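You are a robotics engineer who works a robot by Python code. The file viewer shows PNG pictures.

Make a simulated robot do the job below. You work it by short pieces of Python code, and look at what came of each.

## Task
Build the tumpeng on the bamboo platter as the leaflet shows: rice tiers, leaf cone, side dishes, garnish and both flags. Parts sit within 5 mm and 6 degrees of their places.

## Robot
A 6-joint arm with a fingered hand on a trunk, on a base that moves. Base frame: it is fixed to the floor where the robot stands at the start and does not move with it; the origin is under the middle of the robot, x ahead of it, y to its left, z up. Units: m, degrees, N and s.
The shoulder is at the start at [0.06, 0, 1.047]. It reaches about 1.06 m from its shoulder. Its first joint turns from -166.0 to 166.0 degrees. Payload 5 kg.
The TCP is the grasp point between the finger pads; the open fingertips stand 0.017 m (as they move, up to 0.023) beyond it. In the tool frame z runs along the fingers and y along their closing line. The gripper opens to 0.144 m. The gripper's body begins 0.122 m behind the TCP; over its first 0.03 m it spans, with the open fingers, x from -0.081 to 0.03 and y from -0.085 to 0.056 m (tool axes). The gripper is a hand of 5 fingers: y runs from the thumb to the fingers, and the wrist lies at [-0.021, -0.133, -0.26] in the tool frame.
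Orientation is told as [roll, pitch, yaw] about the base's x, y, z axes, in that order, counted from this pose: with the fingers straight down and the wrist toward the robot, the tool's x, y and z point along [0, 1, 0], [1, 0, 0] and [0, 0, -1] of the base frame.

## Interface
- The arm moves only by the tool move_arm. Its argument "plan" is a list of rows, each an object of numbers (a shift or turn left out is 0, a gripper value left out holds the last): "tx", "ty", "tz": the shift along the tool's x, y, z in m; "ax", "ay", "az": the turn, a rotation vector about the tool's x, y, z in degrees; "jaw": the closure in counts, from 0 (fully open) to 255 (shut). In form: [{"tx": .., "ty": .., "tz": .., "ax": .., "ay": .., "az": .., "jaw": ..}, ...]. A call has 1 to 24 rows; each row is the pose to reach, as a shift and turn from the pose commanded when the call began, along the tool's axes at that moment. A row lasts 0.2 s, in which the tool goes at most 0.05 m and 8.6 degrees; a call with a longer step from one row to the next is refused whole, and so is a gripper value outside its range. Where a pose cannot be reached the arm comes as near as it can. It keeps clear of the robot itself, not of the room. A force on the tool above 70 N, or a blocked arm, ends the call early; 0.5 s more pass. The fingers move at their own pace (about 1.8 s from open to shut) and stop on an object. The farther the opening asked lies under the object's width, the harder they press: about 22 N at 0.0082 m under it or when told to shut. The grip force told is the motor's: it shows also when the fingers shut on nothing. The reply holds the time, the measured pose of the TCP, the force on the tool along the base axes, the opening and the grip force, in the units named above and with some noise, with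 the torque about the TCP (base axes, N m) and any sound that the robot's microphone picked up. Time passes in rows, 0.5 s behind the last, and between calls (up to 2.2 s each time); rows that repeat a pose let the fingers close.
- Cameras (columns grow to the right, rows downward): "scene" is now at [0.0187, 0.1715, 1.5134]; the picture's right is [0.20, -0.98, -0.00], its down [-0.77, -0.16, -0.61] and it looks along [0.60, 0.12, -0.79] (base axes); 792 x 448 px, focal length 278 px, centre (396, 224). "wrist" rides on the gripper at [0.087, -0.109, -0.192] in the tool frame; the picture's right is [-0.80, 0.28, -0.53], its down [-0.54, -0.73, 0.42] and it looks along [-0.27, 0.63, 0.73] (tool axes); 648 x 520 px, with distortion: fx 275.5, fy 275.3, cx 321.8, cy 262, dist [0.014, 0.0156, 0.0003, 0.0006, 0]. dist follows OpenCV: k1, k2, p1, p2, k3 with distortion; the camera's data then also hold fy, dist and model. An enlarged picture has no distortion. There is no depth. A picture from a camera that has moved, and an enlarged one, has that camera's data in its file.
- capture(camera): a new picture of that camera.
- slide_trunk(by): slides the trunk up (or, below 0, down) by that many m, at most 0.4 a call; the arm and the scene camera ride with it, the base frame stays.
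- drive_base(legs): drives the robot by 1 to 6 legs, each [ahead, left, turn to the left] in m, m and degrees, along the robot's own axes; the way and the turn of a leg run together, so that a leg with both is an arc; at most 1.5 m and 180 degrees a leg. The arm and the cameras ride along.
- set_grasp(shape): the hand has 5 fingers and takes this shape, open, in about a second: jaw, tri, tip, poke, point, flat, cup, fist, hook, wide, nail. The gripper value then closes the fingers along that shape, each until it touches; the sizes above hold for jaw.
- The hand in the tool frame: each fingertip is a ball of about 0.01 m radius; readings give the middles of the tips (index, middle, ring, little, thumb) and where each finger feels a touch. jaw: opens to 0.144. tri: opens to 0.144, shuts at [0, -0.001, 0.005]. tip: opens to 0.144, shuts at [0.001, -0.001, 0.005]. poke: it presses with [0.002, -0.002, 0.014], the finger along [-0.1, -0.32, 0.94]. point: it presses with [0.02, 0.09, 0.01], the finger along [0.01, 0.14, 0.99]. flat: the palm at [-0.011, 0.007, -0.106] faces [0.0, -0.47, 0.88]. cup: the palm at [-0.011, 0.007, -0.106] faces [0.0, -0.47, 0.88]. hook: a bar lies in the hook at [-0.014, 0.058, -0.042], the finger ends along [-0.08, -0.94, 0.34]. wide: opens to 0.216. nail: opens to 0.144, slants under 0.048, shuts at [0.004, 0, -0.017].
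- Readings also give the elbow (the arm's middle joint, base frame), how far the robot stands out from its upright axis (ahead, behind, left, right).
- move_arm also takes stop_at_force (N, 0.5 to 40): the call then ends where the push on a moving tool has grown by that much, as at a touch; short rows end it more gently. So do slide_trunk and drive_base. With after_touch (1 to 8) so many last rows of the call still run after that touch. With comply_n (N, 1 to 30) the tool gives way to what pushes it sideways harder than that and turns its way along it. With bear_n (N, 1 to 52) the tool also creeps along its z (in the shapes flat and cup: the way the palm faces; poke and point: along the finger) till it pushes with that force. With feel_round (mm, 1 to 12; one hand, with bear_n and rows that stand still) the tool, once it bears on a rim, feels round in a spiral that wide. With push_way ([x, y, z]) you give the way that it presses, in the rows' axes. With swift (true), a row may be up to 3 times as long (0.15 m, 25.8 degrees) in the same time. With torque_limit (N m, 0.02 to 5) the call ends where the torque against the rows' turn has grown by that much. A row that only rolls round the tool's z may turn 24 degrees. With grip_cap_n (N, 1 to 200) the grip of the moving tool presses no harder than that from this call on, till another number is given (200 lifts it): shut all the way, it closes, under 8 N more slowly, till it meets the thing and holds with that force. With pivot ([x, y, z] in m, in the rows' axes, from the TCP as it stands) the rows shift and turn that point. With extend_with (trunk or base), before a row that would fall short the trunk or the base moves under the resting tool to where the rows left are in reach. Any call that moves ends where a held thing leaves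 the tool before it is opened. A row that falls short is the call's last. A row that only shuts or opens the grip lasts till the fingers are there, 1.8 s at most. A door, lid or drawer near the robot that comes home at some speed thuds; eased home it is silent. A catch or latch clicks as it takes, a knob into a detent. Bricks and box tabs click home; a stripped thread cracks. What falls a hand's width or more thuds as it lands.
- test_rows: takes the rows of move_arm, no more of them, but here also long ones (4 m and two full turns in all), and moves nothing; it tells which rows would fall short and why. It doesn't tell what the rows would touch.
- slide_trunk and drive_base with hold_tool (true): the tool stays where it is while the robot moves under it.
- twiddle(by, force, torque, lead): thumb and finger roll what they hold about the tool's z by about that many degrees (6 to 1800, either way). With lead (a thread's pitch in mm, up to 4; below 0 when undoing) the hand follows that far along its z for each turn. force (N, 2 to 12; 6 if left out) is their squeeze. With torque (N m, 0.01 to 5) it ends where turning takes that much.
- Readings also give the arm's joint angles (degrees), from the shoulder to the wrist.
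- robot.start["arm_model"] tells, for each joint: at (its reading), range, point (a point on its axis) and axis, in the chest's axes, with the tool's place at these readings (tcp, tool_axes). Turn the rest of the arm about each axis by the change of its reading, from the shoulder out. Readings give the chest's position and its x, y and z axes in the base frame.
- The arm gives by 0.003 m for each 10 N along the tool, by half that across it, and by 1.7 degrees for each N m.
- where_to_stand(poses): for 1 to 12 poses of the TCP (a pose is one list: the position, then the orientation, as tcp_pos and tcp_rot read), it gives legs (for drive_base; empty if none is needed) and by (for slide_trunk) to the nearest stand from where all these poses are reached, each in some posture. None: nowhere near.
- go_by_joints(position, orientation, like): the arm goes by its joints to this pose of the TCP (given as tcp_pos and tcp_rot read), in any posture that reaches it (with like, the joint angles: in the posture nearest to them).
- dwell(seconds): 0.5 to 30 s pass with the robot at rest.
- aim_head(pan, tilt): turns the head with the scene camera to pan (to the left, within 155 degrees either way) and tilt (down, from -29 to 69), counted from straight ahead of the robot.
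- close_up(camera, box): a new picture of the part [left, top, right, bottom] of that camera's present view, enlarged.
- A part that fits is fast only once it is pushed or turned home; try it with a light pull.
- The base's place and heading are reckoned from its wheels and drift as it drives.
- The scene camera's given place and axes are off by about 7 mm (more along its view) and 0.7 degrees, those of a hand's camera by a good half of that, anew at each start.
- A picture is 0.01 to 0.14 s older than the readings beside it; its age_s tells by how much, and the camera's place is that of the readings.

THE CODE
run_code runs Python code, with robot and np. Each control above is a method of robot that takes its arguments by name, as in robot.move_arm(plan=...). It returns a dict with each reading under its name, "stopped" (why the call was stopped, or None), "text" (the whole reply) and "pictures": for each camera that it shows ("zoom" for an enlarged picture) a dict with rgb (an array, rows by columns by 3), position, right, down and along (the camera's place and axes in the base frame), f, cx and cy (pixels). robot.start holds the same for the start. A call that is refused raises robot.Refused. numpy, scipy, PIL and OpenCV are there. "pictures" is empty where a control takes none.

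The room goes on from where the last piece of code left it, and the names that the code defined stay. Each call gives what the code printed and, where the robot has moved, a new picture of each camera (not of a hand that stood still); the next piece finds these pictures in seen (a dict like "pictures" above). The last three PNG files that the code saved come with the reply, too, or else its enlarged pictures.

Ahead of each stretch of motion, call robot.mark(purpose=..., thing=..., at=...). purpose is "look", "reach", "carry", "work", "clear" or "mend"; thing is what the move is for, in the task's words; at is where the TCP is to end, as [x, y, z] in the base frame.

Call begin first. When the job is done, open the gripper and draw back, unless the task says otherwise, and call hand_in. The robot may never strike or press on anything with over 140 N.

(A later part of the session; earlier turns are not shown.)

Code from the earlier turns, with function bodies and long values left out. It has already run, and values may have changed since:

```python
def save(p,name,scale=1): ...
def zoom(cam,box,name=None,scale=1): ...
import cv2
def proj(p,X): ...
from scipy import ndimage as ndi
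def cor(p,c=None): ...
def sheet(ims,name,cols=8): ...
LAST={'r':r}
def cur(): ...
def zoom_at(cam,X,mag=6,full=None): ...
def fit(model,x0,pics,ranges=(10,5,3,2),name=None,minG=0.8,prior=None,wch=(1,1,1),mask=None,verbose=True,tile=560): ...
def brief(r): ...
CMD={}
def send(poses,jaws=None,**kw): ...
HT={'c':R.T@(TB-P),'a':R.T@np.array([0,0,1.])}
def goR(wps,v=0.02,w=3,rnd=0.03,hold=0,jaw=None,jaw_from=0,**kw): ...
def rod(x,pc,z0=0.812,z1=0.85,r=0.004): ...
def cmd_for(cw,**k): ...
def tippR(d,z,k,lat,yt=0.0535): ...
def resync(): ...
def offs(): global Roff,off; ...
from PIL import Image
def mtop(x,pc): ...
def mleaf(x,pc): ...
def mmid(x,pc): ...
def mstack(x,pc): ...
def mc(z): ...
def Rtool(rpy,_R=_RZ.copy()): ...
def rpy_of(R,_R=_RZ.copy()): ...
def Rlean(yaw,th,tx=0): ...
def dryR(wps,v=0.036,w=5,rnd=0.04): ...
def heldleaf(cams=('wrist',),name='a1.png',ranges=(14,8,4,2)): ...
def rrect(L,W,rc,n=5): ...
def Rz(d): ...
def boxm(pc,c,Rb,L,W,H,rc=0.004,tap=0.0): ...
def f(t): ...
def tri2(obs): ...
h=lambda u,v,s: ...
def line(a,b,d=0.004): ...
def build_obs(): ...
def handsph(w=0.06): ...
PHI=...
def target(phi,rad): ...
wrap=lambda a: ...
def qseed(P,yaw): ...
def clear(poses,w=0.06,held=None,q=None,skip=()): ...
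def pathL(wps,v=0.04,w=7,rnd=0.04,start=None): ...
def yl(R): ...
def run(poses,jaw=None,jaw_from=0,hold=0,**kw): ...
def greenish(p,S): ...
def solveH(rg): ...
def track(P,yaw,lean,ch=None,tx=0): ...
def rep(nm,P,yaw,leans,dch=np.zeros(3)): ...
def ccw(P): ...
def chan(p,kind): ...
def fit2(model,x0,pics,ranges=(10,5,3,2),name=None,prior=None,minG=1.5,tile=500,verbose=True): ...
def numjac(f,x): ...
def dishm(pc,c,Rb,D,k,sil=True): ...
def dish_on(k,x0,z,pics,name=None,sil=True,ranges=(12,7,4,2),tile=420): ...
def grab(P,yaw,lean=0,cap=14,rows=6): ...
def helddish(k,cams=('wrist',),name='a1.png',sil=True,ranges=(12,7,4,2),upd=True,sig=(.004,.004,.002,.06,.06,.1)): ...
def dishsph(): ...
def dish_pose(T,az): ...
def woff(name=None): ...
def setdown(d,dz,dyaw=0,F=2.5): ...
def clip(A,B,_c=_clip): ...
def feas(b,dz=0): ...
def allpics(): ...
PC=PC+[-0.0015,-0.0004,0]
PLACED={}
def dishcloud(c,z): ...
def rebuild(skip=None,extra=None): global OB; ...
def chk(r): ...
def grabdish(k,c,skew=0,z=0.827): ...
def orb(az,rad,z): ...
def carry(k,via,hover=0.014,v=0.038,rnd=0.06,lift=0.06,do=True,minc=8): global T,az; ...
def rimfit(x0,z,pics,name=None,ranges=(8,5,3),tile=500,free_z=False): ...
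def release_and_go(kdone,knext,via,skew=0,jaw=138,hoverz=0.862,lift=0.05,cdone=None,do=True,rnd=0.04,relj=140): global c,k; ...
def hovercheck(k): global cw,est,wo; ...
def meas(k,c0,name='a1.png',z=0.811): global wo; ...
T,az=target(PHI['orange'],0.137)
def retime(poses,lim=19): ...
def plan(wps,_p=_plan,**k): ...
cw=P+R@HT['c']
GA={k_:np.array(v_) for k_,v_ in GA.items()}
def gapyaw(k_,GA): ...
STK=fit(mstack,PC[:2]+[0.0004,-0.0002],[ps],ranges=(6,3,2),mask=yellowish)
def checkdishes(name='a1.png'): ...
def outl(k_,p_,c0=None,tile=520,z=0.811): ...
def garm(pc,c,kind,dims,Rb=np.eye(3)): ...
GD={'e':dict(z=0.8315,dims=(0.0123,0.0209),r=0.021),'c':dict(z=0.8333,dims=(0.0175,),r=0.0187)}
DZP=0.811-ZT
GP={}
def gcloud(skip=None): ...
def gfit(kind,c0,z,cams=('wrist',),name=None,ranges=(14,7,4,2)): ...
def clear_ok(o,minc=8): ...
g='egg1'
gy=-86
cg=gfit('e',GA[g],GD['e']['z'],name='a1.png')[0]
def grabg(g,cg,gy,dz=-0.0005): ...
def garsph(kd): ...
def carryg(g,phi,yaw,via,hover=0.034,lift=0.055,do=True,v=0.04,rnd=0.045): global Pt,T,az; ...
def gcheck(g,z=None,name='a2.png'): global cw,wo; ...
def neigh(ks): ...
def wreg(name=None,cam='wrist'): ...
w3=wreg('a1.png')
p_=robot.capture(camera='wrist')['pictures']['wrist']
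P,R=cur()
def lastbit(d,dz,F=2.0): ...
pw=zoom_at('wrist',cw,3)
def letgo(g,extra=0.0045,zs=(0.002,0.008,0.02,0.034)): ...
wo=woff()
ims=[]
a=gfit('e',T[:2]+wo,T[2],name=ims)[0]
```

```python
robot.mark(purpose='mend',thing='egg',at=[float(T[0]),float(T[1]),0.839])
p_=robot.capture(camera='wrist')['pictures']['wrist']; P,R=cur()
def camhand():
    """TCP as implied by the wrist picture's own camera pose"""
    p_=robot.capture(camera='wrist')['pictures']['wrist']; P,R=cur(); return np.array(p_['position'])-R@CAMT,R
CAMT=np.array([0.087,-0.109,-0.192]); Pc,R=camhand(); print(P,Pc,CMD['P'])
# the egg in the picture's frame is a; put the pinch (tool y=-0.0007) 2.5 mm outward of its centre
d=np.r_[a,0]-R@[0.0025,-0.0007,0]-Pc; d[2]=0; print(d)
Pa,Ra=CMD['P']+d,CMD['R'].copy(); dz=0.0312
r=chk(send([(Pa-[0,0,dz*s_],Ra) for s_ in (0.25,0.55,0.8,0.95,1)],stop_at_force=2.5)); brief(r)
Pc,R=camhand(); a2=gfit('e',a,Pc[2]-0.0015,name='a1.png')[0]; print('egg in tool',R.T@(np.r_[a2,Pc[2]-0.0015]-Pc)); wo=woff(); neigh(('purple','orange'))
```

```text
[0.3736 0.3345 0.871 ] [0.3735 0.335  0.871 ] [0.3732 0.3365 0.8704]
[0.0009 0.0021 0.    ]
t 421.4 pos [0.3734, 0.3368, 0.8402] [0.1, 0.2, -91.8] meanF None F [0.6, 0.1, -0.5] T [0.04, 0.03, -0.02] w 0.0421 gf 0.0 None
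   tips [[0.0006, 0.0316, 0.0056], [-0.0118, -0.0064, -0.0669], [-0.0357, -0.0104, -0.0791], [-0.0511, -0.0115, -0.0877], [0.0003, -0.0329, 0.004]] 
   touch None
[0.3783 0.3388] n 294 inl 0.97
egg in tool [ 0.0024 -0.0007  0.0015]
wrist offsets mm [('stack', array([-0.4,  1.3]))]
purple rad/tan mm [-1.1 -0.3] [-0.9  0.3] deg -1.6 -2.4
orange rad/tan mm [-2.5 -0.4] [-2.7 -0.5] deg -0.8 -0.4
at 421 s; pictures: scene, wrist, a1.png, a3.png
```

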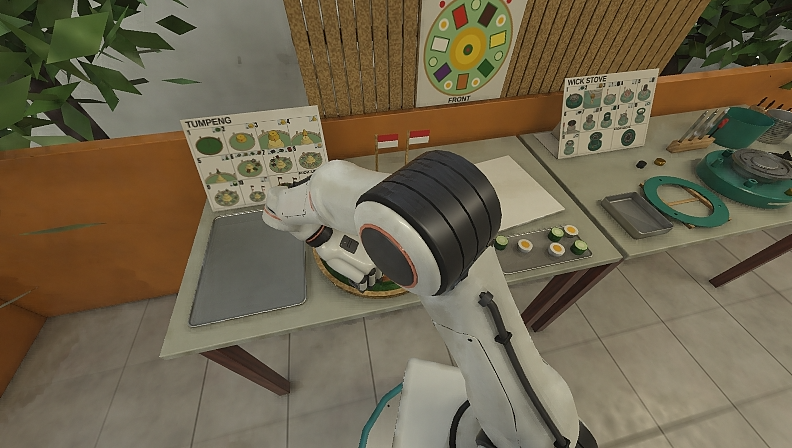

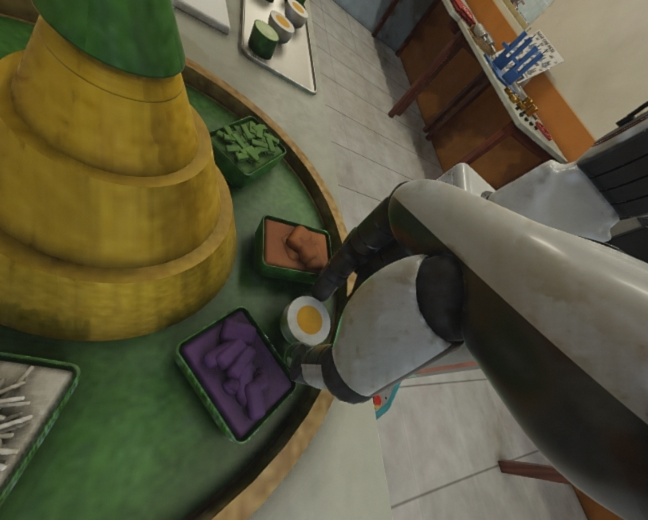

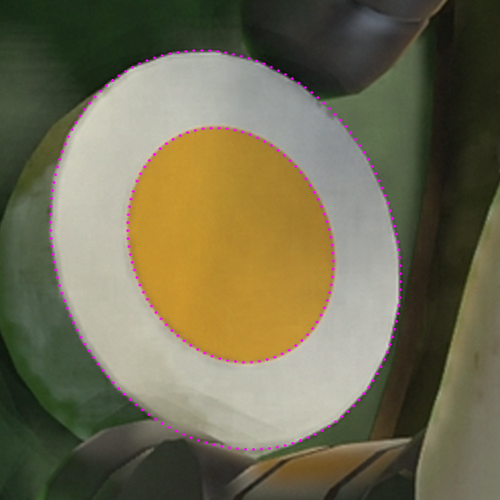

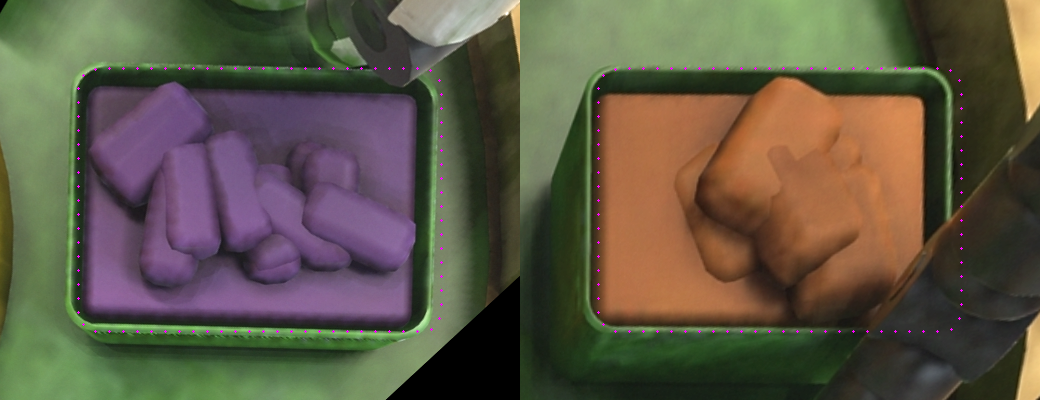

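```python
r=chk(send([(CMD['P'],CMD['R'])]*2,[255]*2,grip_cap_n=4)); brief(r)
def eggerr(kd='e',name='a1.png'):
    global wo
    wo=woff(); Pc,R=camhand(); a=gfit(kd,Pc,T[2],name=name)[0]; e=a-wo-T[:2]; print('err mm',(e*1000).round(1)); return e
e=eggerr(); d=np.r_[-e*0.95,0]; Pa,Ra=CMD['P'].copy(),CMD['R'].copy()
r=chk(send([(Pa+d*0.3+[0,0,0.001],Ra),(Pa+d*0.9+[0,0,0.001],Ra),(Pa+d,Ra),(Pa+d-[0,0,0.0003],Ra)])); brief(r)
e=eggerr(name='a2.png')
```

```text
t 422.7 pos [0.3733, 0.3368, 0.8407] [0.1, 0.2, -91.8] meanF  [-0.18, -0.1, 0.05] F [-0.3, -0.4, 0.0] T [-0.03, 0.0, 0.01] w 0.0332 gf 3.9 None
   tips [[0.0, 0.0277, 0.0064], [-0.0122, -0.0052, -0.0767], [-0.0346, -0.0093, -0.0864], [-0.0526, -0.0103, -0.0956], [-0.0004, -0.0299, 0.0059]] 
   touch  [[-0.0001, 0.02, 0.0056], -, -, -, [0.0001, -0.0217, 0.0054]]
wrist offsets mm [('stack', array([-0.4,  1.4]))]
[0.3787 0.339 ] n 264 inl 0.88
err mm [5.7 1.3]
t 423.7 pos [0.3689, 0.3365, 0.8402] [0.1, 0.2, -91.8] meanF None F [0.5, 0.5, 2.3] T [0.03, 0.0, -0.02] w 0.0331 gf 4.2 None
   tips [[0.0, 0.0277, 0.0064], [-0.0122, -0.0052, -0.0767], [-0.0365, -0.0085, -0.0884], [-0.0521, -0.0087, -0.0962], [-0.0004, -0.0299, 0.0059]] 
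   touch  [[0.0004, 0.0204, 0.0059], -, -, -, [0.0001, -0.0214, 0.0051]]
wrist offsets mm [('stack', array([-1.4,  0.9]))]
[0.3722 0.3378] n 271 inl 0.9
err mm [0.2 0.6]
at 424 s; pictures: scene, wrist, a1.png, a2.png
```

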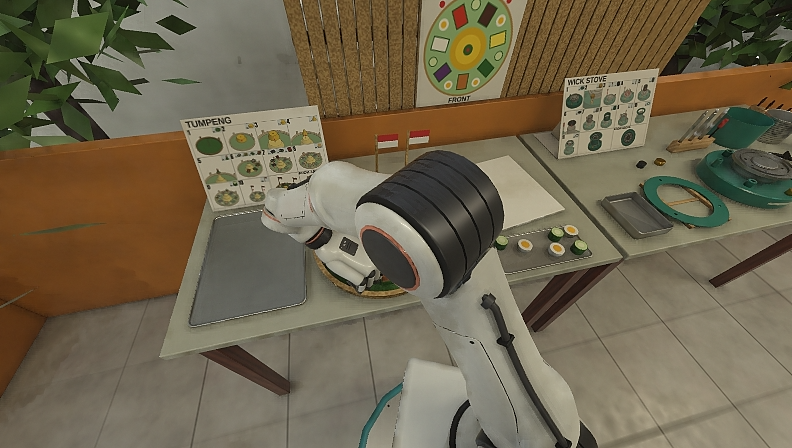

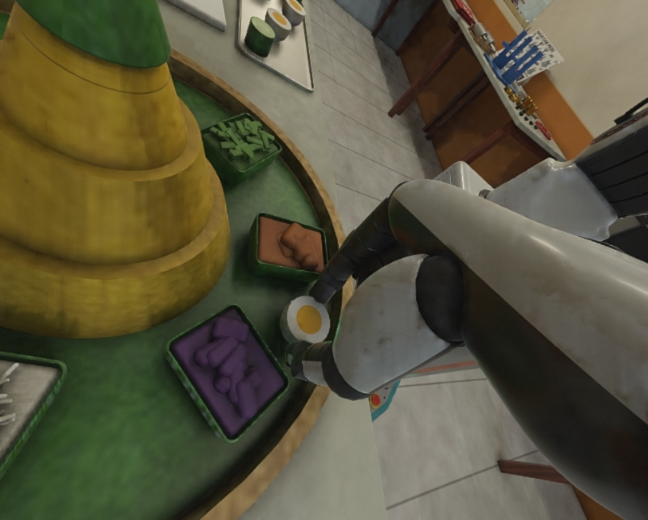

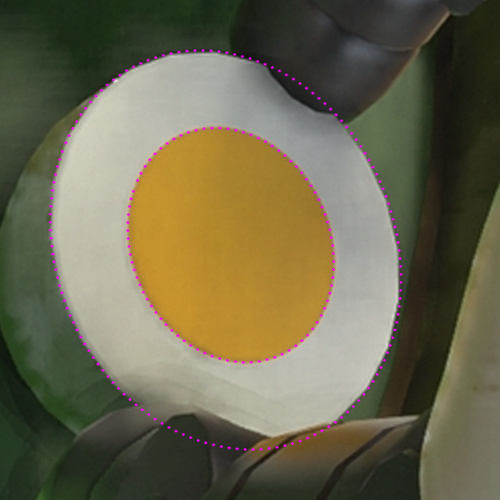

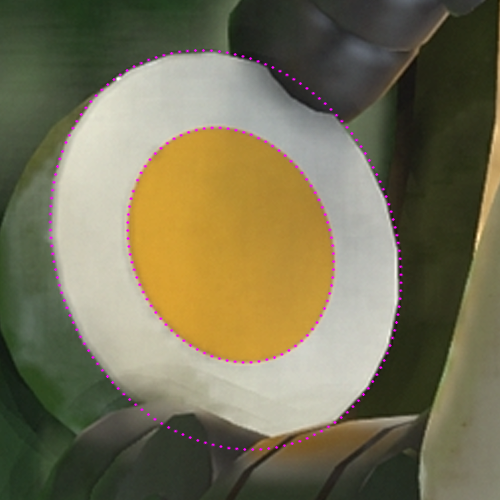

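```python
robot.mark(purpose='clear',thing='egg',at=[float(x_) for x_ in CMD['P']+[0,0,0.05]])
r=chk(send([(CMD['P'],CMD['R'])],[180])); brief(r)
e=eggerr(); neigh(('purple','orange'))
```

```text
t 425.0 pos [0.3689, 0.3365, 0.8397] [0.1, 0.2, -91.8] meanF  [0.0, -0.04, 0.47] F [0.6, -1.0, 0.5] T [0.01, 0.05, 0.02] w 0.0432 gf 0.0 None
   tips [[0.0008, 0.0322, 0.0063], [-0.0118, -0.0061, -0.0681], [-0.0358, -0.0074, -0.082], [-0.0526, -0.0094, -0.093], [-0.0004, -0.0328, 0.0046]] 
   touch None
wrist offsets mm [('stack', array([-0.2, -0.4]))]
[0.373  0.3369] n 300 inl 0.95
err mm [-0.3  1. ]
purple rad/tan mm [-1.4 -0.9] [-0.1  0.1] deg -1.5 -2.0
orange rad/tan mm [-2.5 -0.6] [-2.7 -0.7] deg -0.5 -0.4
at 425 s; pictures: scene, wrist, a1.png, a3.png
```

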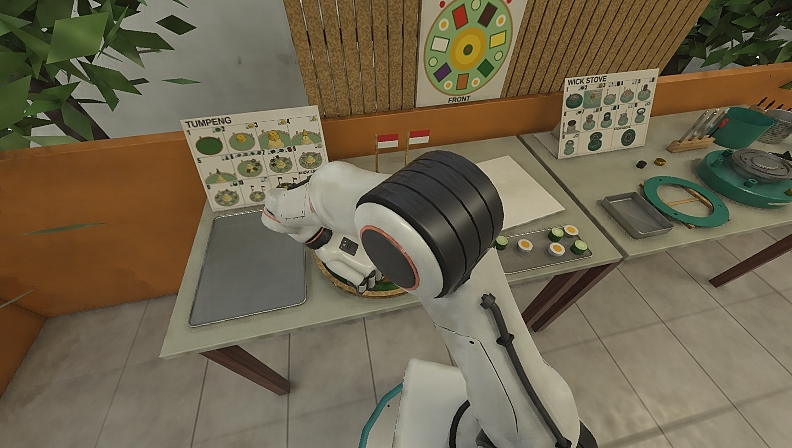

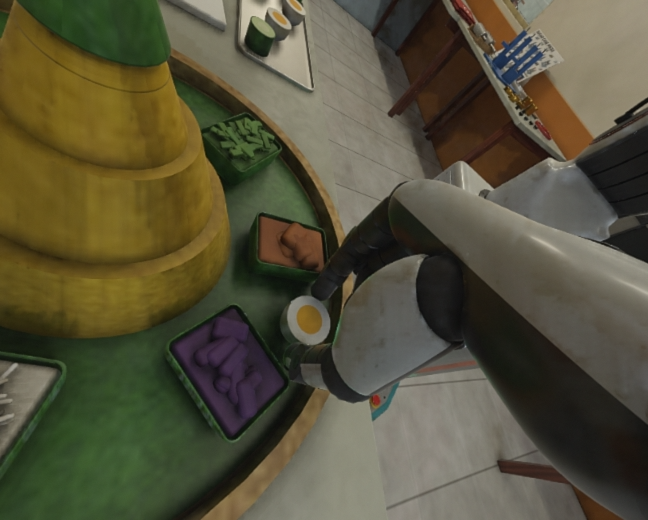

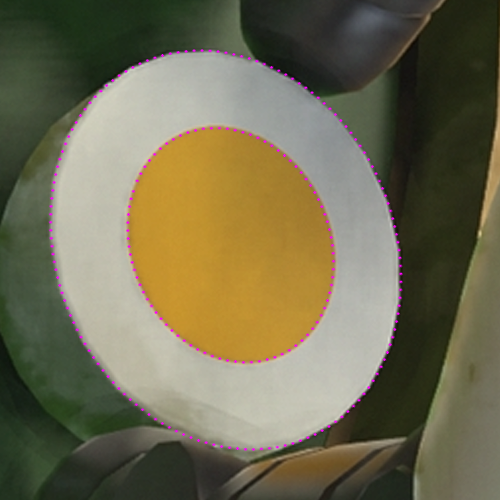

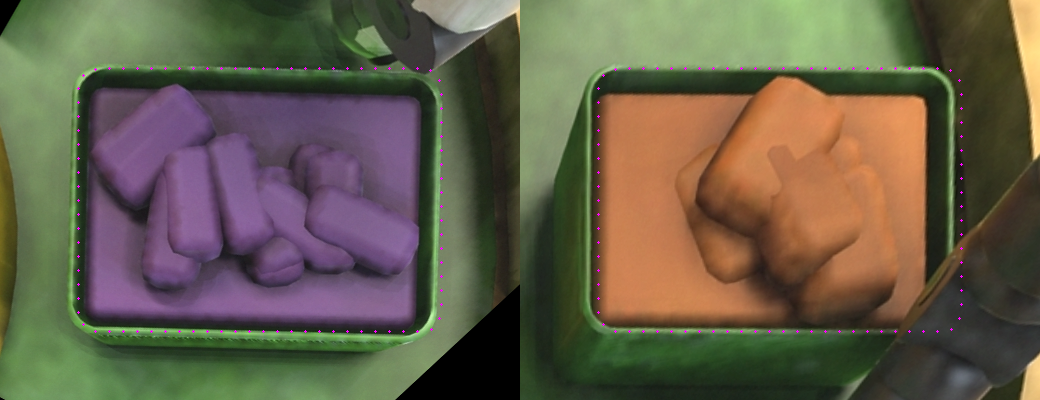

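```python
def nextg(gdone,gnext,gy_,via,jaw=167,lift=0.05,do=True,rnd=0.03,pos=None):
    global g,gy,cg
    if gdone: GA.pop(gdone,None); GP[gdone]=T[:2].copy() if pos is None else np.array(pos)
    rebuild(extra=gcloud(gnext)); y0,l0=yl(CMD['R']); zt=GD[gnext[0]]['z']
    ps_=plan([(CMD['P']+[0,0,lift],y0,0)]+[(np.array(p_,float),y_,0) for p_,y_ in via]+[(np.r_[GA[gnext],zt+0.05],gy_,0),(np.r_[GA[gnext],zt+0.026],gy_,0)],v=0.044,rnd=rnd)
    ps_=[(CMD['P']+[0,0,0.006],CMD['R'])]+ps_
    w_=0.144*(1-jaw/255)+0.004; o,q=clear(ps_,w=w_); o2=clear(ps_[3:],w=w_,q=clear(ps_[:3])[1])[0]; o3=clear([(np.r_[GA[gnext],zt+0.002],Rlean(gy_,0))],w=w_,q=q)[0]
    print(o,'later',o2['dishes'],o2['garnish'],'at grip',o3['garnish'],o3['ik'],q.round(),'2nd row',(ps_[1][0]-CMD['P']).round(4))
    if not do or not clear_ok(o) or min(o2['dishes'],o2['garnish'])<5 or o3['garnish']<2: print('not run'); return False
    robot.mark(purpose='reach',thing='egg' if gnext[0]=='e' else 'cucumber',at=[*map(float,GA[gnext]),zt+0.002])
    r=chk(run(ps_,jaw=jaw,jaw_from=5,hold=2)); brief(r); g,gy=gnext,gy_
    ims=[]; cg=gfit(g[0],GA[g],zt,name=ims)[0]; print('map',GA[g])
    if gdone:
        b=gfit(gdone[0],GP[gdone],GD[gdone[0]]['z']+DZP,('scene',),ims)[0]; print(gdone,'scene err',((b-T[:2])*1000).round(1))
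    sheet(ims,'a1.png',len(ims)); return True
nextg('egg1','egg2',-35,[(orb(215,0.22,0.895),-75)])
```

```text
{'n': 16, 'ik': 0.0, 'dq': 9, 'm5': 22, 'tump': 80, 'rim': 18, 'flag1': 298, 'flag2': 346, 'leaflet': 313, 'dishes': 2, 'garnish': 3} later 40 31 at grip 26 0.0 [  7.   8. 129. -67.  22.  77.] 2nd row [0.     0.     0.0214]
t 428.9 pos [0.5799, -0.1123, 0.8598] [-0.2, 0.1, -35.3] meanF  [0.41, -0.57, -0.4] F [0.0, 0.1, -0.5] T [0.02, 0.03, -0.01] w 0.0493 gf 0.1 None
   tips [[-0.0003, 0.0356, 0.0063], [-0.012, -0.005, -0.0671], [-0.0361, -0.01, -0.0796], [-0.0513, -0.0116, -0.0874], [0.0006, -0.0355, 0.0049]] 
   touch None
[ 0.5814 -0.1095] n 177 inl 0.83
map [ 0.5814 -0.1097]
[0.3712 0.3364] n 145 inl 0.97
egg1 scene err [-2.3  0.1]
at 429 s; pictures: scene, wrist, a1.png
```

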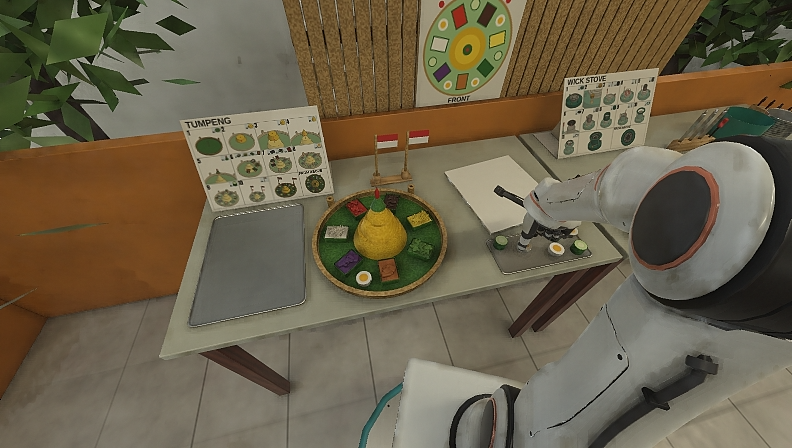

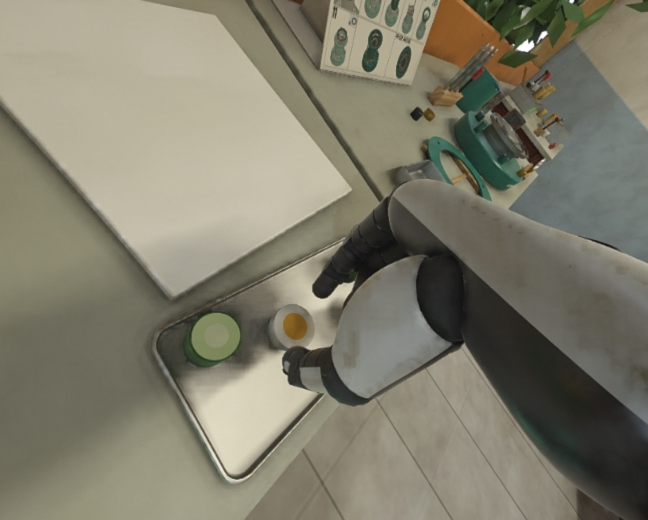

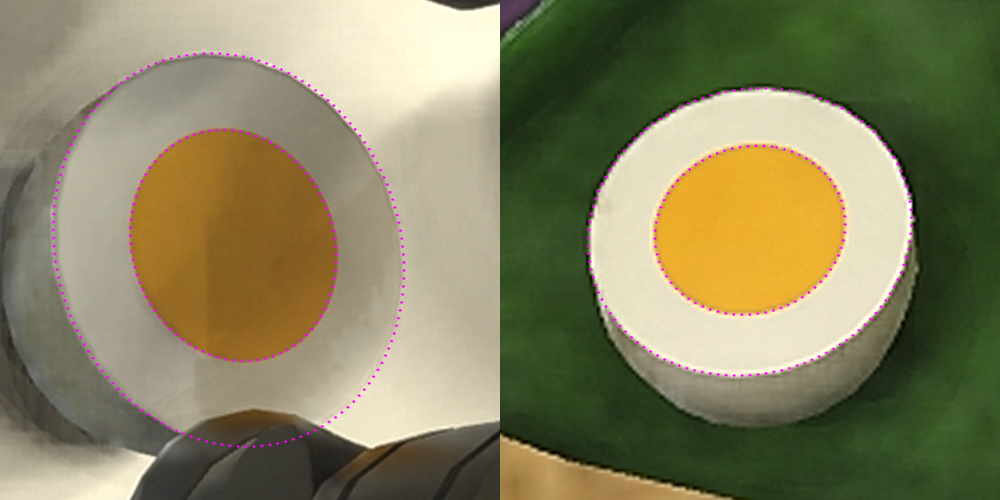

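```python
def grabg(g,cg,gy,dz=0.0015,cap=5):
    kd=g[0]; zt=GD[kd]['z']; Pc,R=camhand(); P,_=cur(); znow=(Pc[2]+P[2]+CMD['P'][2])/3
    c_=gfit(kd,cg,zt+Pc[2]-znow)[0]
    d=np.r_[c_,0]-R@[0,-0.0007,0]-Pc; d[2]=0; h_=znow-(zt+dz); Pa,Ra=CMD['P']+d,CMD['R'].copy()
    r=chk(send([(Pa-[0,0,h_*s_],Ra) for s_ in (0.25,0.65,0.92,1)]))
    r=chk(send([(CMD['P'],CMD['R'])]*2,[255]*2,grip_cap_n=cap)); brief(r)
    Pc,R=camhand(); P,_=cur(); znow=(Pc[2]+P[2]+CMD['P'][2])/3; z_=zt+Pc[2]-znow
    c2=gfit(kd,c_,z_,name='a1.png')[0]; HT['c']=R.T@(np.r_[c2,z_]-Pc); print('top in tool',HT['c']); return c2
def gcheck(g,name='a2.png',down=False):
    """error of the held piece against its place, by wrist and scene"""
    global wo,cw,hz
    kd=g[0]; Pc,R=camhand(); P,_=cur(); znow=(Pc[2]+P[2]+CMD['P'][2])/3; cw=Pc+R@HT['c']; hz=znow+(R@HT['c'])[2]-T[2]; ims=[]
    a=gfit(kd,cw,cw[2],('wrist',),ims)[0]; b=gfit(kd,cw,T[2]-0.001 if down else T[2]+hz-0.0005,('scene',),ims)[0]; wo=woff(ims); sheet(ims,name,len(ims))
    print('height',round(hz*1000,1),'err mm wrist',((a-wo-T[:2])*1000).round(1),'scene',((b-T[:2])*1000).round(1),'cmd',(((CMD['P']+R@HT['c'])[:2]-T[:2])*1000).round(1),'slip',((a-cw[:2])*1000).round(1)); return a-wo-T[:2],b-T[:2]
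c_=grabg(g,cg,gy)
if abs(HT['c'][0])<0.003 and LAST['r']['grasp_force']>3.5:
    if carryg(g,-64.286,-40.6,[(orb(240,0.22,0.89),-40)],hover=0.014): e1,e2=gcheck(g)
```

```text
[ 0.5814 -0.1096] n 175 inl 0.82
t 431.9 pos [0.5806, -0.109, 0.8337] [-0.3, 0.1, -35.3] meanF  [-0.23, -0.35, 0.11] F [-0.1, 0.1, 0.9] T [0.0, 0.01, -0.01] w 0.0382 gf 4.7 None
   tips [[0.0, 0.0292, 0.005], [-0.0114, -0.0049, -0.0774], [-0.0353, -0.0091, -0.0868], [-0.0512, -0.01, -0.0965], [-0.0001, -0.0295, 0.0038]] 
   touch  [[-0.0002, 0.0206, 0.0047], -, -, -, [0.0005, -0.0196, 0.0047]]
[ 0.5837 -0.11  ] n 166 inl 0.82
top in tool [0.0002 0.0007 0.0013]
{'n': 13, 'ik': 0.0, 'dq': 10, 'm5': 21, 'tump': 60, 'rim': 13, 'flag1': 358, 'flag2': 349, 'leaflet': 399, 'dishes': 9, 'garnish': 26} [-49.   6. 133. -66.  62. 107.] 
 at place {'n': 1, 'ik': 0.0, 'dq': 3, 'm5': 60, 'tump': 73, 'rim': 21, 'flag1': 356, 'flag2': 365, 'leaflet': 393, 'dishes': 2, 'garnish': 65}
t 435.7 pos [0.4274, 0.2082, 0.8544] [-0.1, -0.2, -40.7] meanF  [0.04, 0.11, -0.5] F [-0.9, -0.3, 0.1] T [0.01, -0.04, 0.01] w 0.038 gf 4.7 None
   tips [[0.0, 0.0292, 0.005], [-0.0119, -0.0041, -0.0815], [-0.0345, -0.0067, -0.0912], [-0.0516, -0.0082, -0.0988], [-0.0001, -0.0295, 0.0038]] 
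   touch  [[0.0007, 0.0217, 0.0055], -, -, -, [0.0002, -0.0201, 0.0041]]
[0.4298 0.2067] n 239 inl 0.9
[0.4291 0.2061] n 84 inl 0.86
wrist offsets mm [('stack', array([-0.6,  0.1])), ('sR', array([-0.9, -0.1]))]
height 14.3 err mm wrist [ 0.6 -1.2] scene [-0.8 -1.8] cmd [ 0. -0.] slip [-0.3 -0.2]
at 436 s; pictures: scene, wrist, a1.png, a2.png
```

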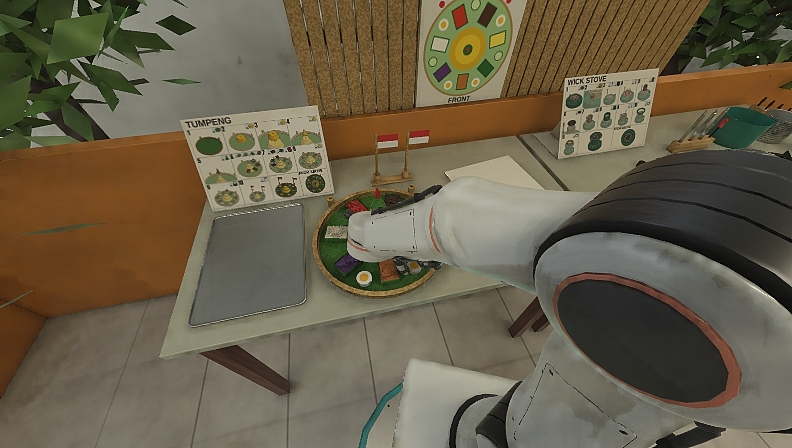

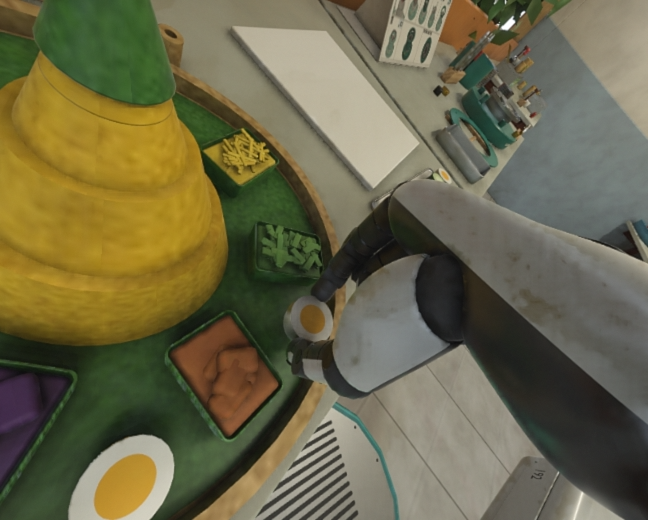

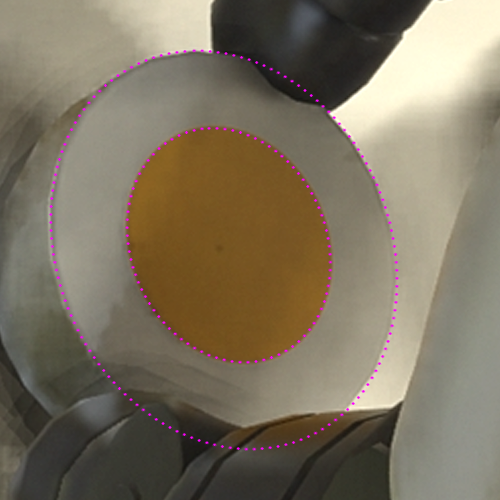

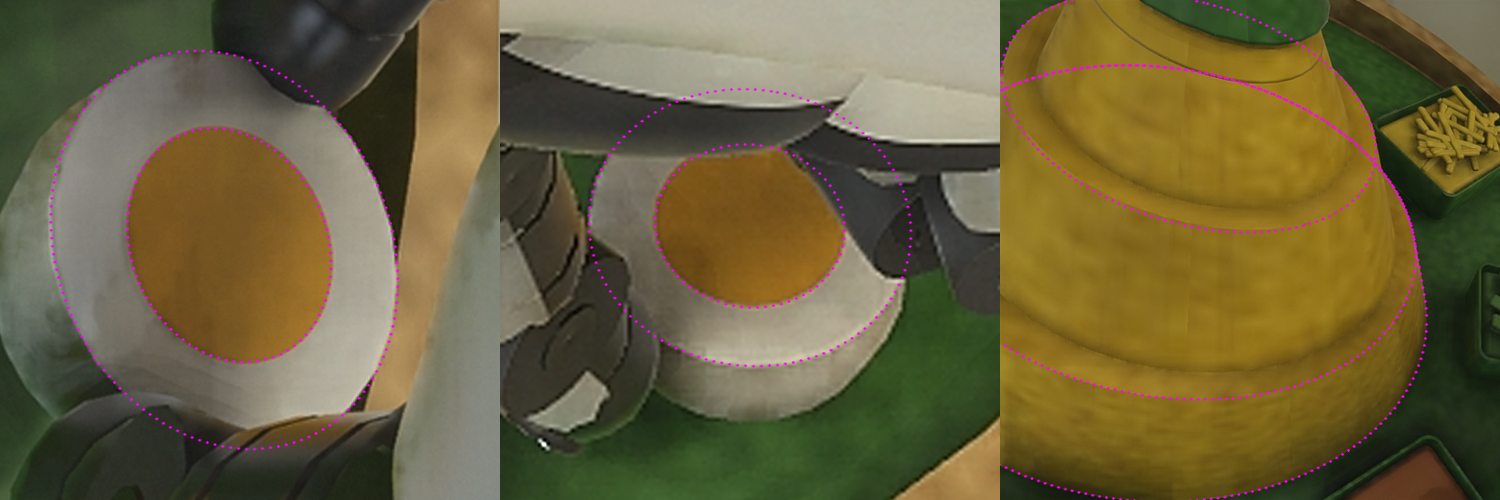

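```python
r=lastbit(-(e1+e2)/2,hz)
e1,e2=gcheck(g,down=True); neigh(('orange','green'))
x_=gfit('e',GP['egg1'],T[2]-0.001)[0]; print('egg1 from here',((x_-wo-GP['egg1'])*1000).round(1))
```

```text
t 437.9 pos [0.4295, 0.209, 0.8391] [-0.1, -0.2, -40.7] meanF None F [-0.2, -0.8, -0.5] T [0.01, -0.03, -0.04] w 0.038 gf 4.2 stopped in row 8: the force on the tool changed by as much as was asked; the commanded pose now lies on the row's line, as far along as the tool got
   tips [[0.0, 0.0292, 0.005], [-0.0119, -0.0041, -0.0815], [-0.0345, -0.0067, -0.0912], [-0.0516, -0.0082, -0.0988], [-0.0001, -0.0295, 0.0038]] 
   touch  [[0.0006, 0.0219, 0.0053], -, -, -, [-0.0005, -0.02, 0.0044]]
[0.4305 0.208 ] n 248 inl 0.91
[0.4305 0.2069] n 73 inl 0.88
wrist offsets mm [('stack', array([-0.7,  0.3]))]
height -0.3 err mm wrist [ 1.3 -0.2] scene [ 0.6 -1. ] cmd [0.2 0.8] slip [-0.3 -0.4]
orange rad/tan mm [-2.1 -1.1] [-1.8 -2.1] deg -0.4 -0.5
green rad/tan mm [-1.5  1.7] [-0.2  0.6] deg 0.8 0.7
[0.3718 0.3373] n 470 inl 0.73
egg1 from here [-1.   0.7]
at 438 s; pictures: scene, wrist, a2.png, a3.png
```

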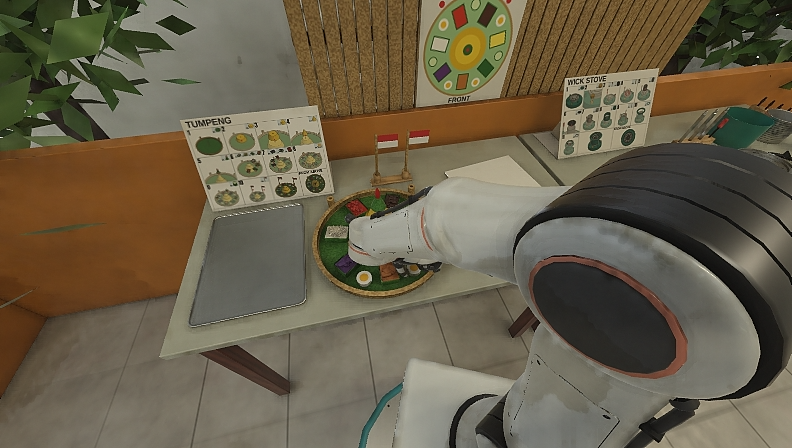

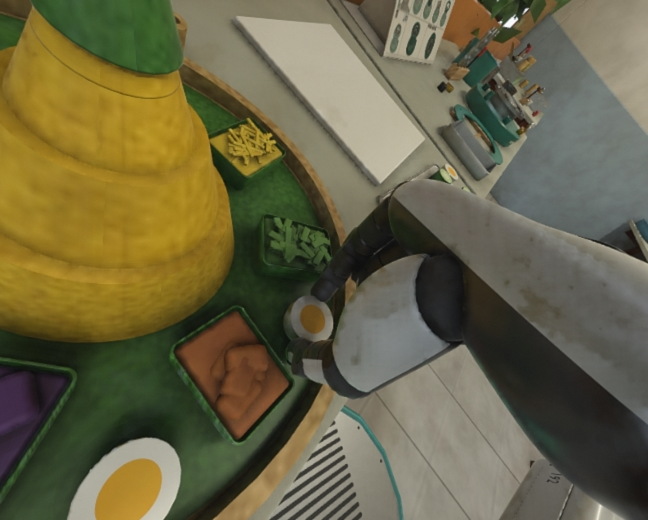

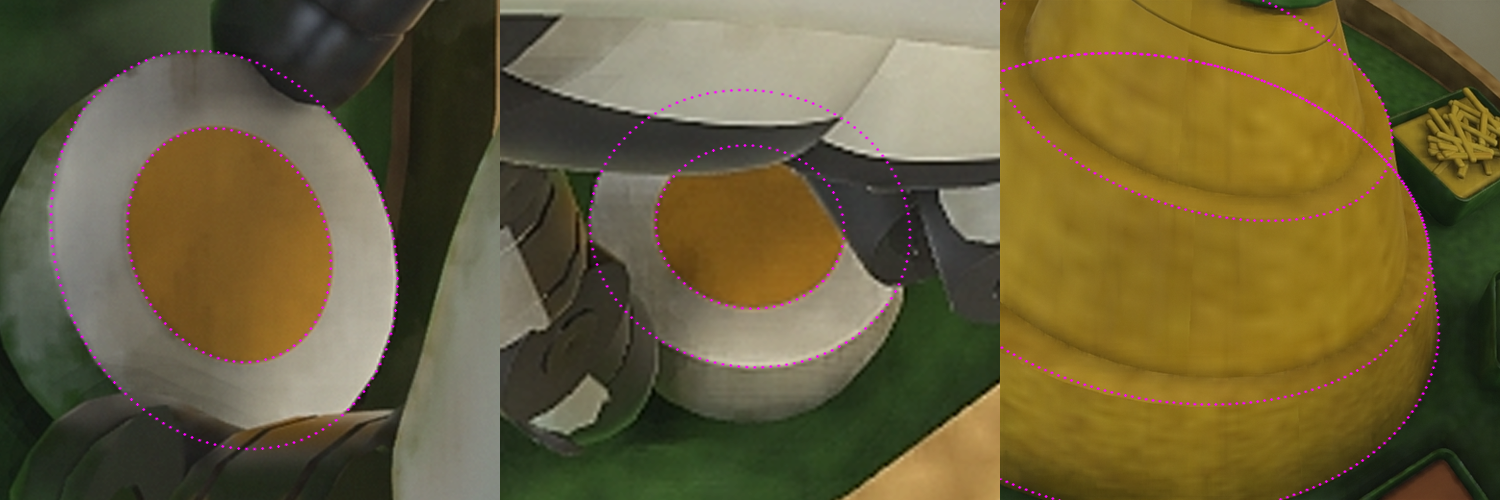

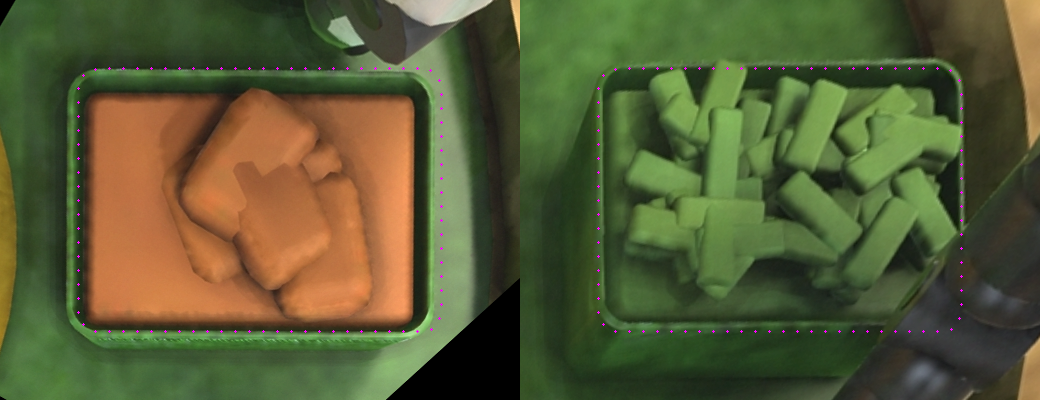

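```python
def opencheck(g,j):
    robot.mark(purpose='clear',thing='egg' if g[0]=='e' else 'cucumber',at=[float(x_) for x_ in CMD['P']+[0,0,0.05]])
    r=chk(send([(CMD['P'],CMD['R'])],[j])); print('w',r['width'],r['fingertips'][0],r['fingertips'][4],r.get('touch')); e=eggerr(g[0],'a2.png'); return e
e=opencheck(g,178)
if np.linalg.norm(e)<0.0028: nextg('egg2','egg3',-47,[(orb(245,0.24,0.895),-42)])
```

```text
w 0.0425 [0.0, 0.0323, 0.0063] [-0.0002, -0.0323, 0.0043] None
wrist offsets mm [('stack', array([ 0.9, -0.8]))]
[0.4314 0.207 ] n 291 inl 0.95
err mm [ 0.6 -0. ]
{'n': 15, 'ik': 0.0, 'dq': 7, 'm5': 25, 'tump': 75, 'rim': 22, 'flag1': 356, 'flag2': 364, 'leaflet': 394, 'dishes': 1, 'garnish': 3} later 55 20 at grip 11 0.0 [ 16.  13. 123. -65.  25.  76.] 2nd row [0.     0.     0.0202]
t 442.7 pos [0.5843, -0.2039, 0.8574] [0.0, 0.1, -46.9] meanF  [-0.02, 0.06, -0.17] F [0.6, -0.1, 0.9] T [0.02, -0.02, -0.01] w 0.0477 gf 0.1 None
   tips [[0.0, 0.0354, 0.0061], [-0.0128, -0.0049, -0.0673], [-0.0354, -0.0103, -0.078], [-0.0508, -0.011, -0.0868], [0.0008, -0.0356, 0.0054]] 
   touch None
[ 0.5865 -0.2022] n 173 inl 0.9
map [ 0.586  -0.2024]
[0.4297 0.2066] n 137 inl 0.99
egg2 scene err [-0.2 -1.3]
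at 443 s; pictures: scene, wrist, a2.png, a1.png
```

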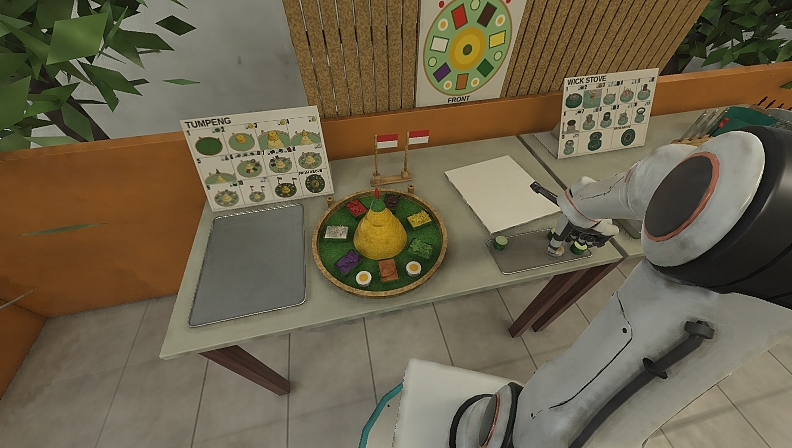

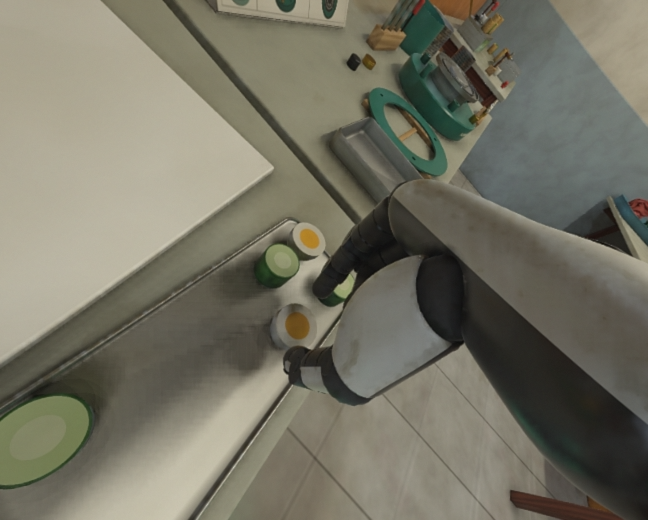

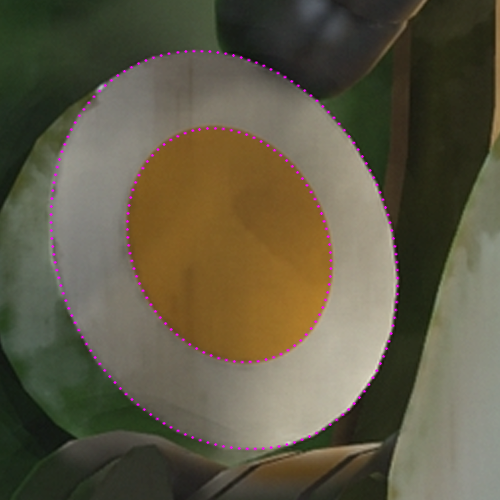

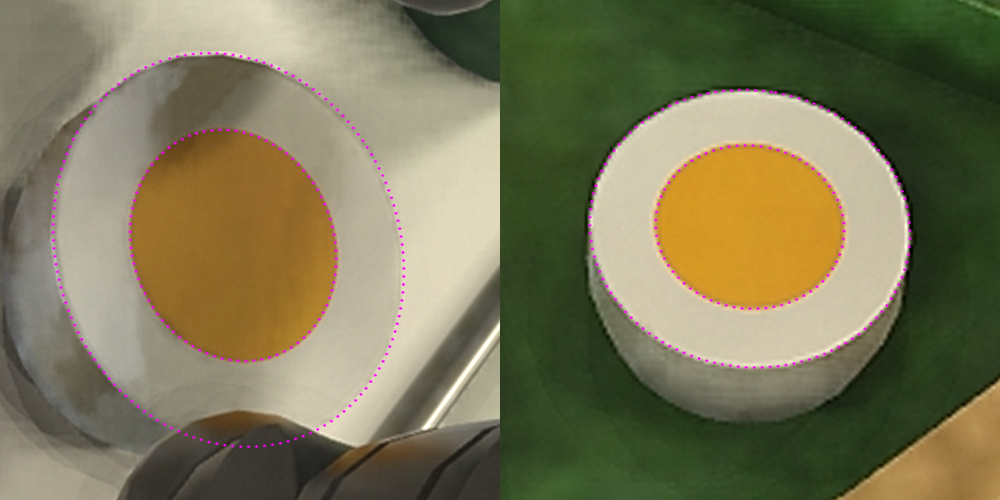

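```python
c_=grabg(g,cg,gy)
if abs(HT['c'][0])<0.003 and LAST['r']['grasp_force']>3.5:
    if carryg(g,141.429,-14.9,[(orb(-20,0.145,0.955),-25),(orb(45,0.15,0.94),-18)],hover=0.014,v=0.044,rnd=0.05): e1,e2=gcheck(g)
```

```text
[ 0.5865 -0.2027] n 175 inl 0.88
t 445.8 pos [0.5855, -0.203, 0.8327] [0.0, 0.1, -46.9] meanF  [-0.11, 0.1, -0.03] F [0.2, 0.1, 0.0] T [-0.01, 0.0, 0.03] w 0.0386 gf 4.7 None
   tips [[0.0003, 0.0299, 0.0064], [-0.0119, -0.0051, -0.0776], [-0.0356, -0.0089, -0.0882], [-0.0504, -0.0104, -0.0961], [0.0003, -0.0283, 0.0045]] 
   touch  [[0.0007, 0.0226, 0.0056], -, -, -, [-0.0014, -0.0189, 0.0042]]
[ 0.5889 -0.2037] n 169 inl 0.77
top in tool [0.0001 0.0017 0.001 ]
{'n': 21, 'ik': 0.0, 'dq': 9, 'm5': 25, 'tump': 49, 'rim': 14, 'flag1': 76, 'flag2': 105, 'leaflet': 118, 'dishes': 8, 'garnish': 18} [-53.  40.  82. -61.  62.  78.] 
 at place {'n': 1, 'ik': 0.0, 'dq': 2, 'm5': 60, 'tump': 42, 'rim': 21, 'flag1': 161, 'flag2': 249, 'leaflet': 111, 'dishes': 1, 'garnish': 187}
t 451.3 pos [0.5741, 0.4868, 0.8534] [-0.2, 0.2, -14.8] meanF  [0.18, 0.07, -0.55] F [-1.2, -0.1, 0.0] T [-0.01, 0.03, 0.01] w 0.0381 gf 5.0 None
   tips [[-0.0004, 0.0296, 0.0057], [-0.0119, -0.0039, -0.0803], [-0.0349, -0.0072, -0.0904], [-0.0523, -0.0095, -0.0981], [0.0003, -0.0283, 0.0045]] 
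   touch  [[0.001, 0.0227, 0.0056], -, -, -, [-0.0015, -0.019, 0.0046]]
[0.5767 0.4872] n 264 inl 0.71
[0.5769 0.4854] n 90 inl 0.9
wrist offsets mm [('stack', array([-1.5,  1.5])), ('sL', array([-0.9,  1.2]))]
height 13.8 err mm wrist [ 1.4 -1.2] scene [ 0.5 -1.6] cmd [-0.  0.] slip [0.7 0.3]
at 451 s; pictures: scene, wrist, a1.png, a2.png
```

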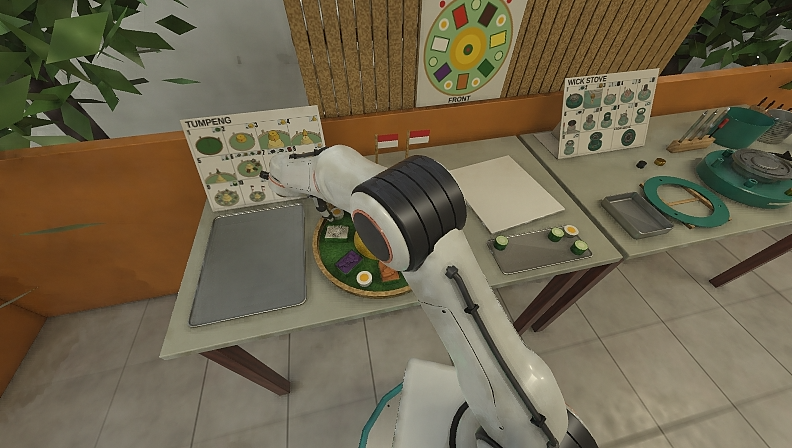

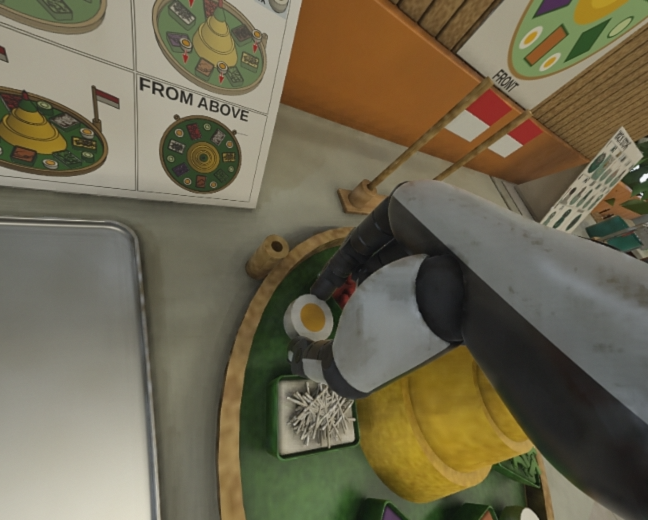

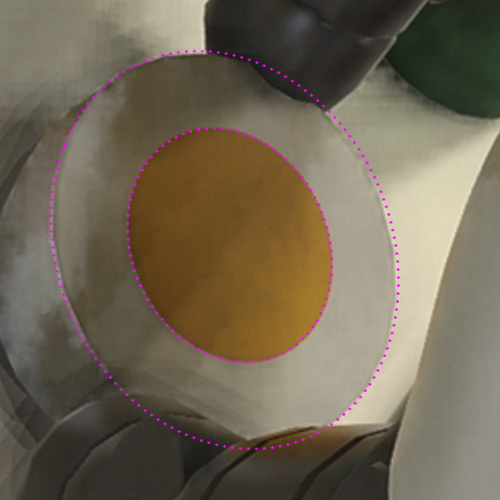

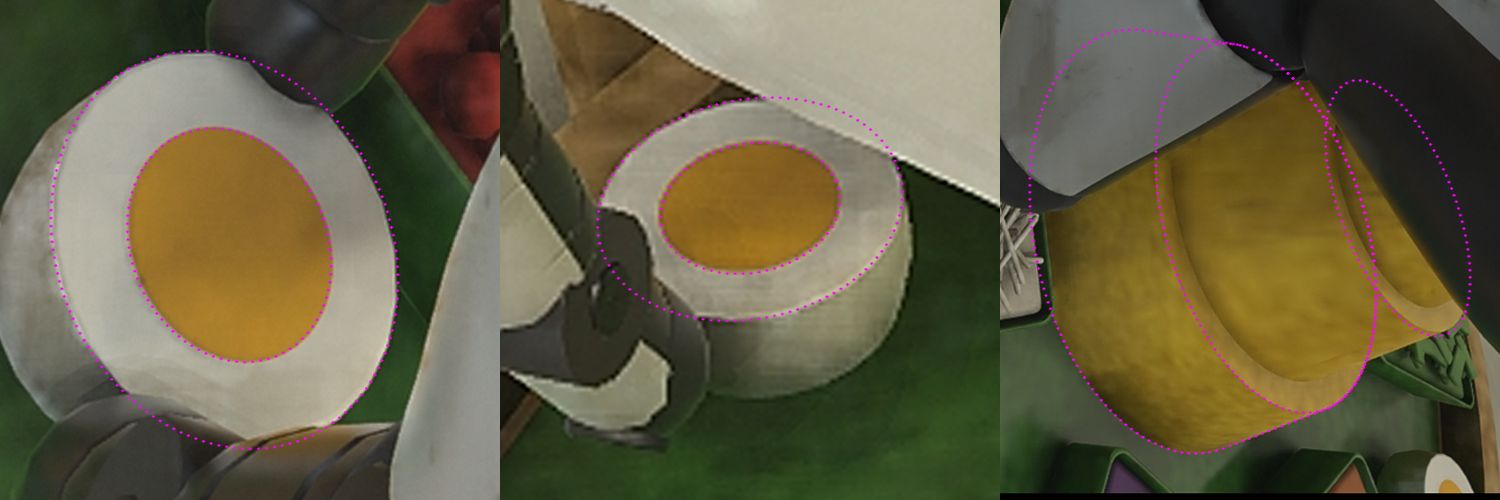

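```python
r=lastbit(-(e1+e2)/2,hz)
e1,e2=gcheck(g,down=True); neigh(('white',))
if np.linalg.norm((e1+e2)/2)<0.0018: e=opencheck(g,180); neigh(('white',))
```

```text
t 453.3 pos [0.5738, 0.489, 0.8403] [-0.2, 0.2, -14.8] meanF None F [-0.1, -0.3, 0.2] T [-0.05, 0.01, 0.0] w 0.0381 gf 5.2 stopped in row 7: the force on the tool changed by as much as was asked; the commanded pose now lies on the row's line, as far along as the tool got
   tips [[-0.0004, 0.0296, 0.0057], [-0.0119, -0.0039, -0.0803], [-0.0349, -0.0072, -0.0904], [-0.0523, -0.0095, -0.0981], [0.0003, -0.0283, 0.0045]] 
   touch  [[0.0016, 0.023, 0.0064], -, -, -, [-0.0014, -0.0193, 0.0038]]
[0.5791 0.4885] n 258 inl 0.87
[0.5768 0.4875] n 89 inl 0.93
wrist offsets mm [('stack', array([0.9, 0.5])), ('sL', array([2.5, 0.6]))]
height 0.7 err mm wrist [0.9 0.9] scene [0.3 0.5] cmd [-1.   1.6] slip [0.9 0.1]
white rad/tan mm [ 1.3 -1.5] [-0.  -0.3] deg -0.9 -0.8
w 0.041 [0.0002, 0.0319, 0.0064] [-0.0006, -0.0298, 0.0037] None
wrist offsets mm [('stack', array([0.9, 0.6])), ('sL', array([2.4, 0.6]))]
[0.5784 0.4889] n 290 inl 0.93
err mm [0.3 1.2]
white rad/tan mm [ 1.2 -1.5] [-0.1 -0.3] deg -0.8 -0.8
at 454 s; pictures: scene, wrist, a2.png, a3.png
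```

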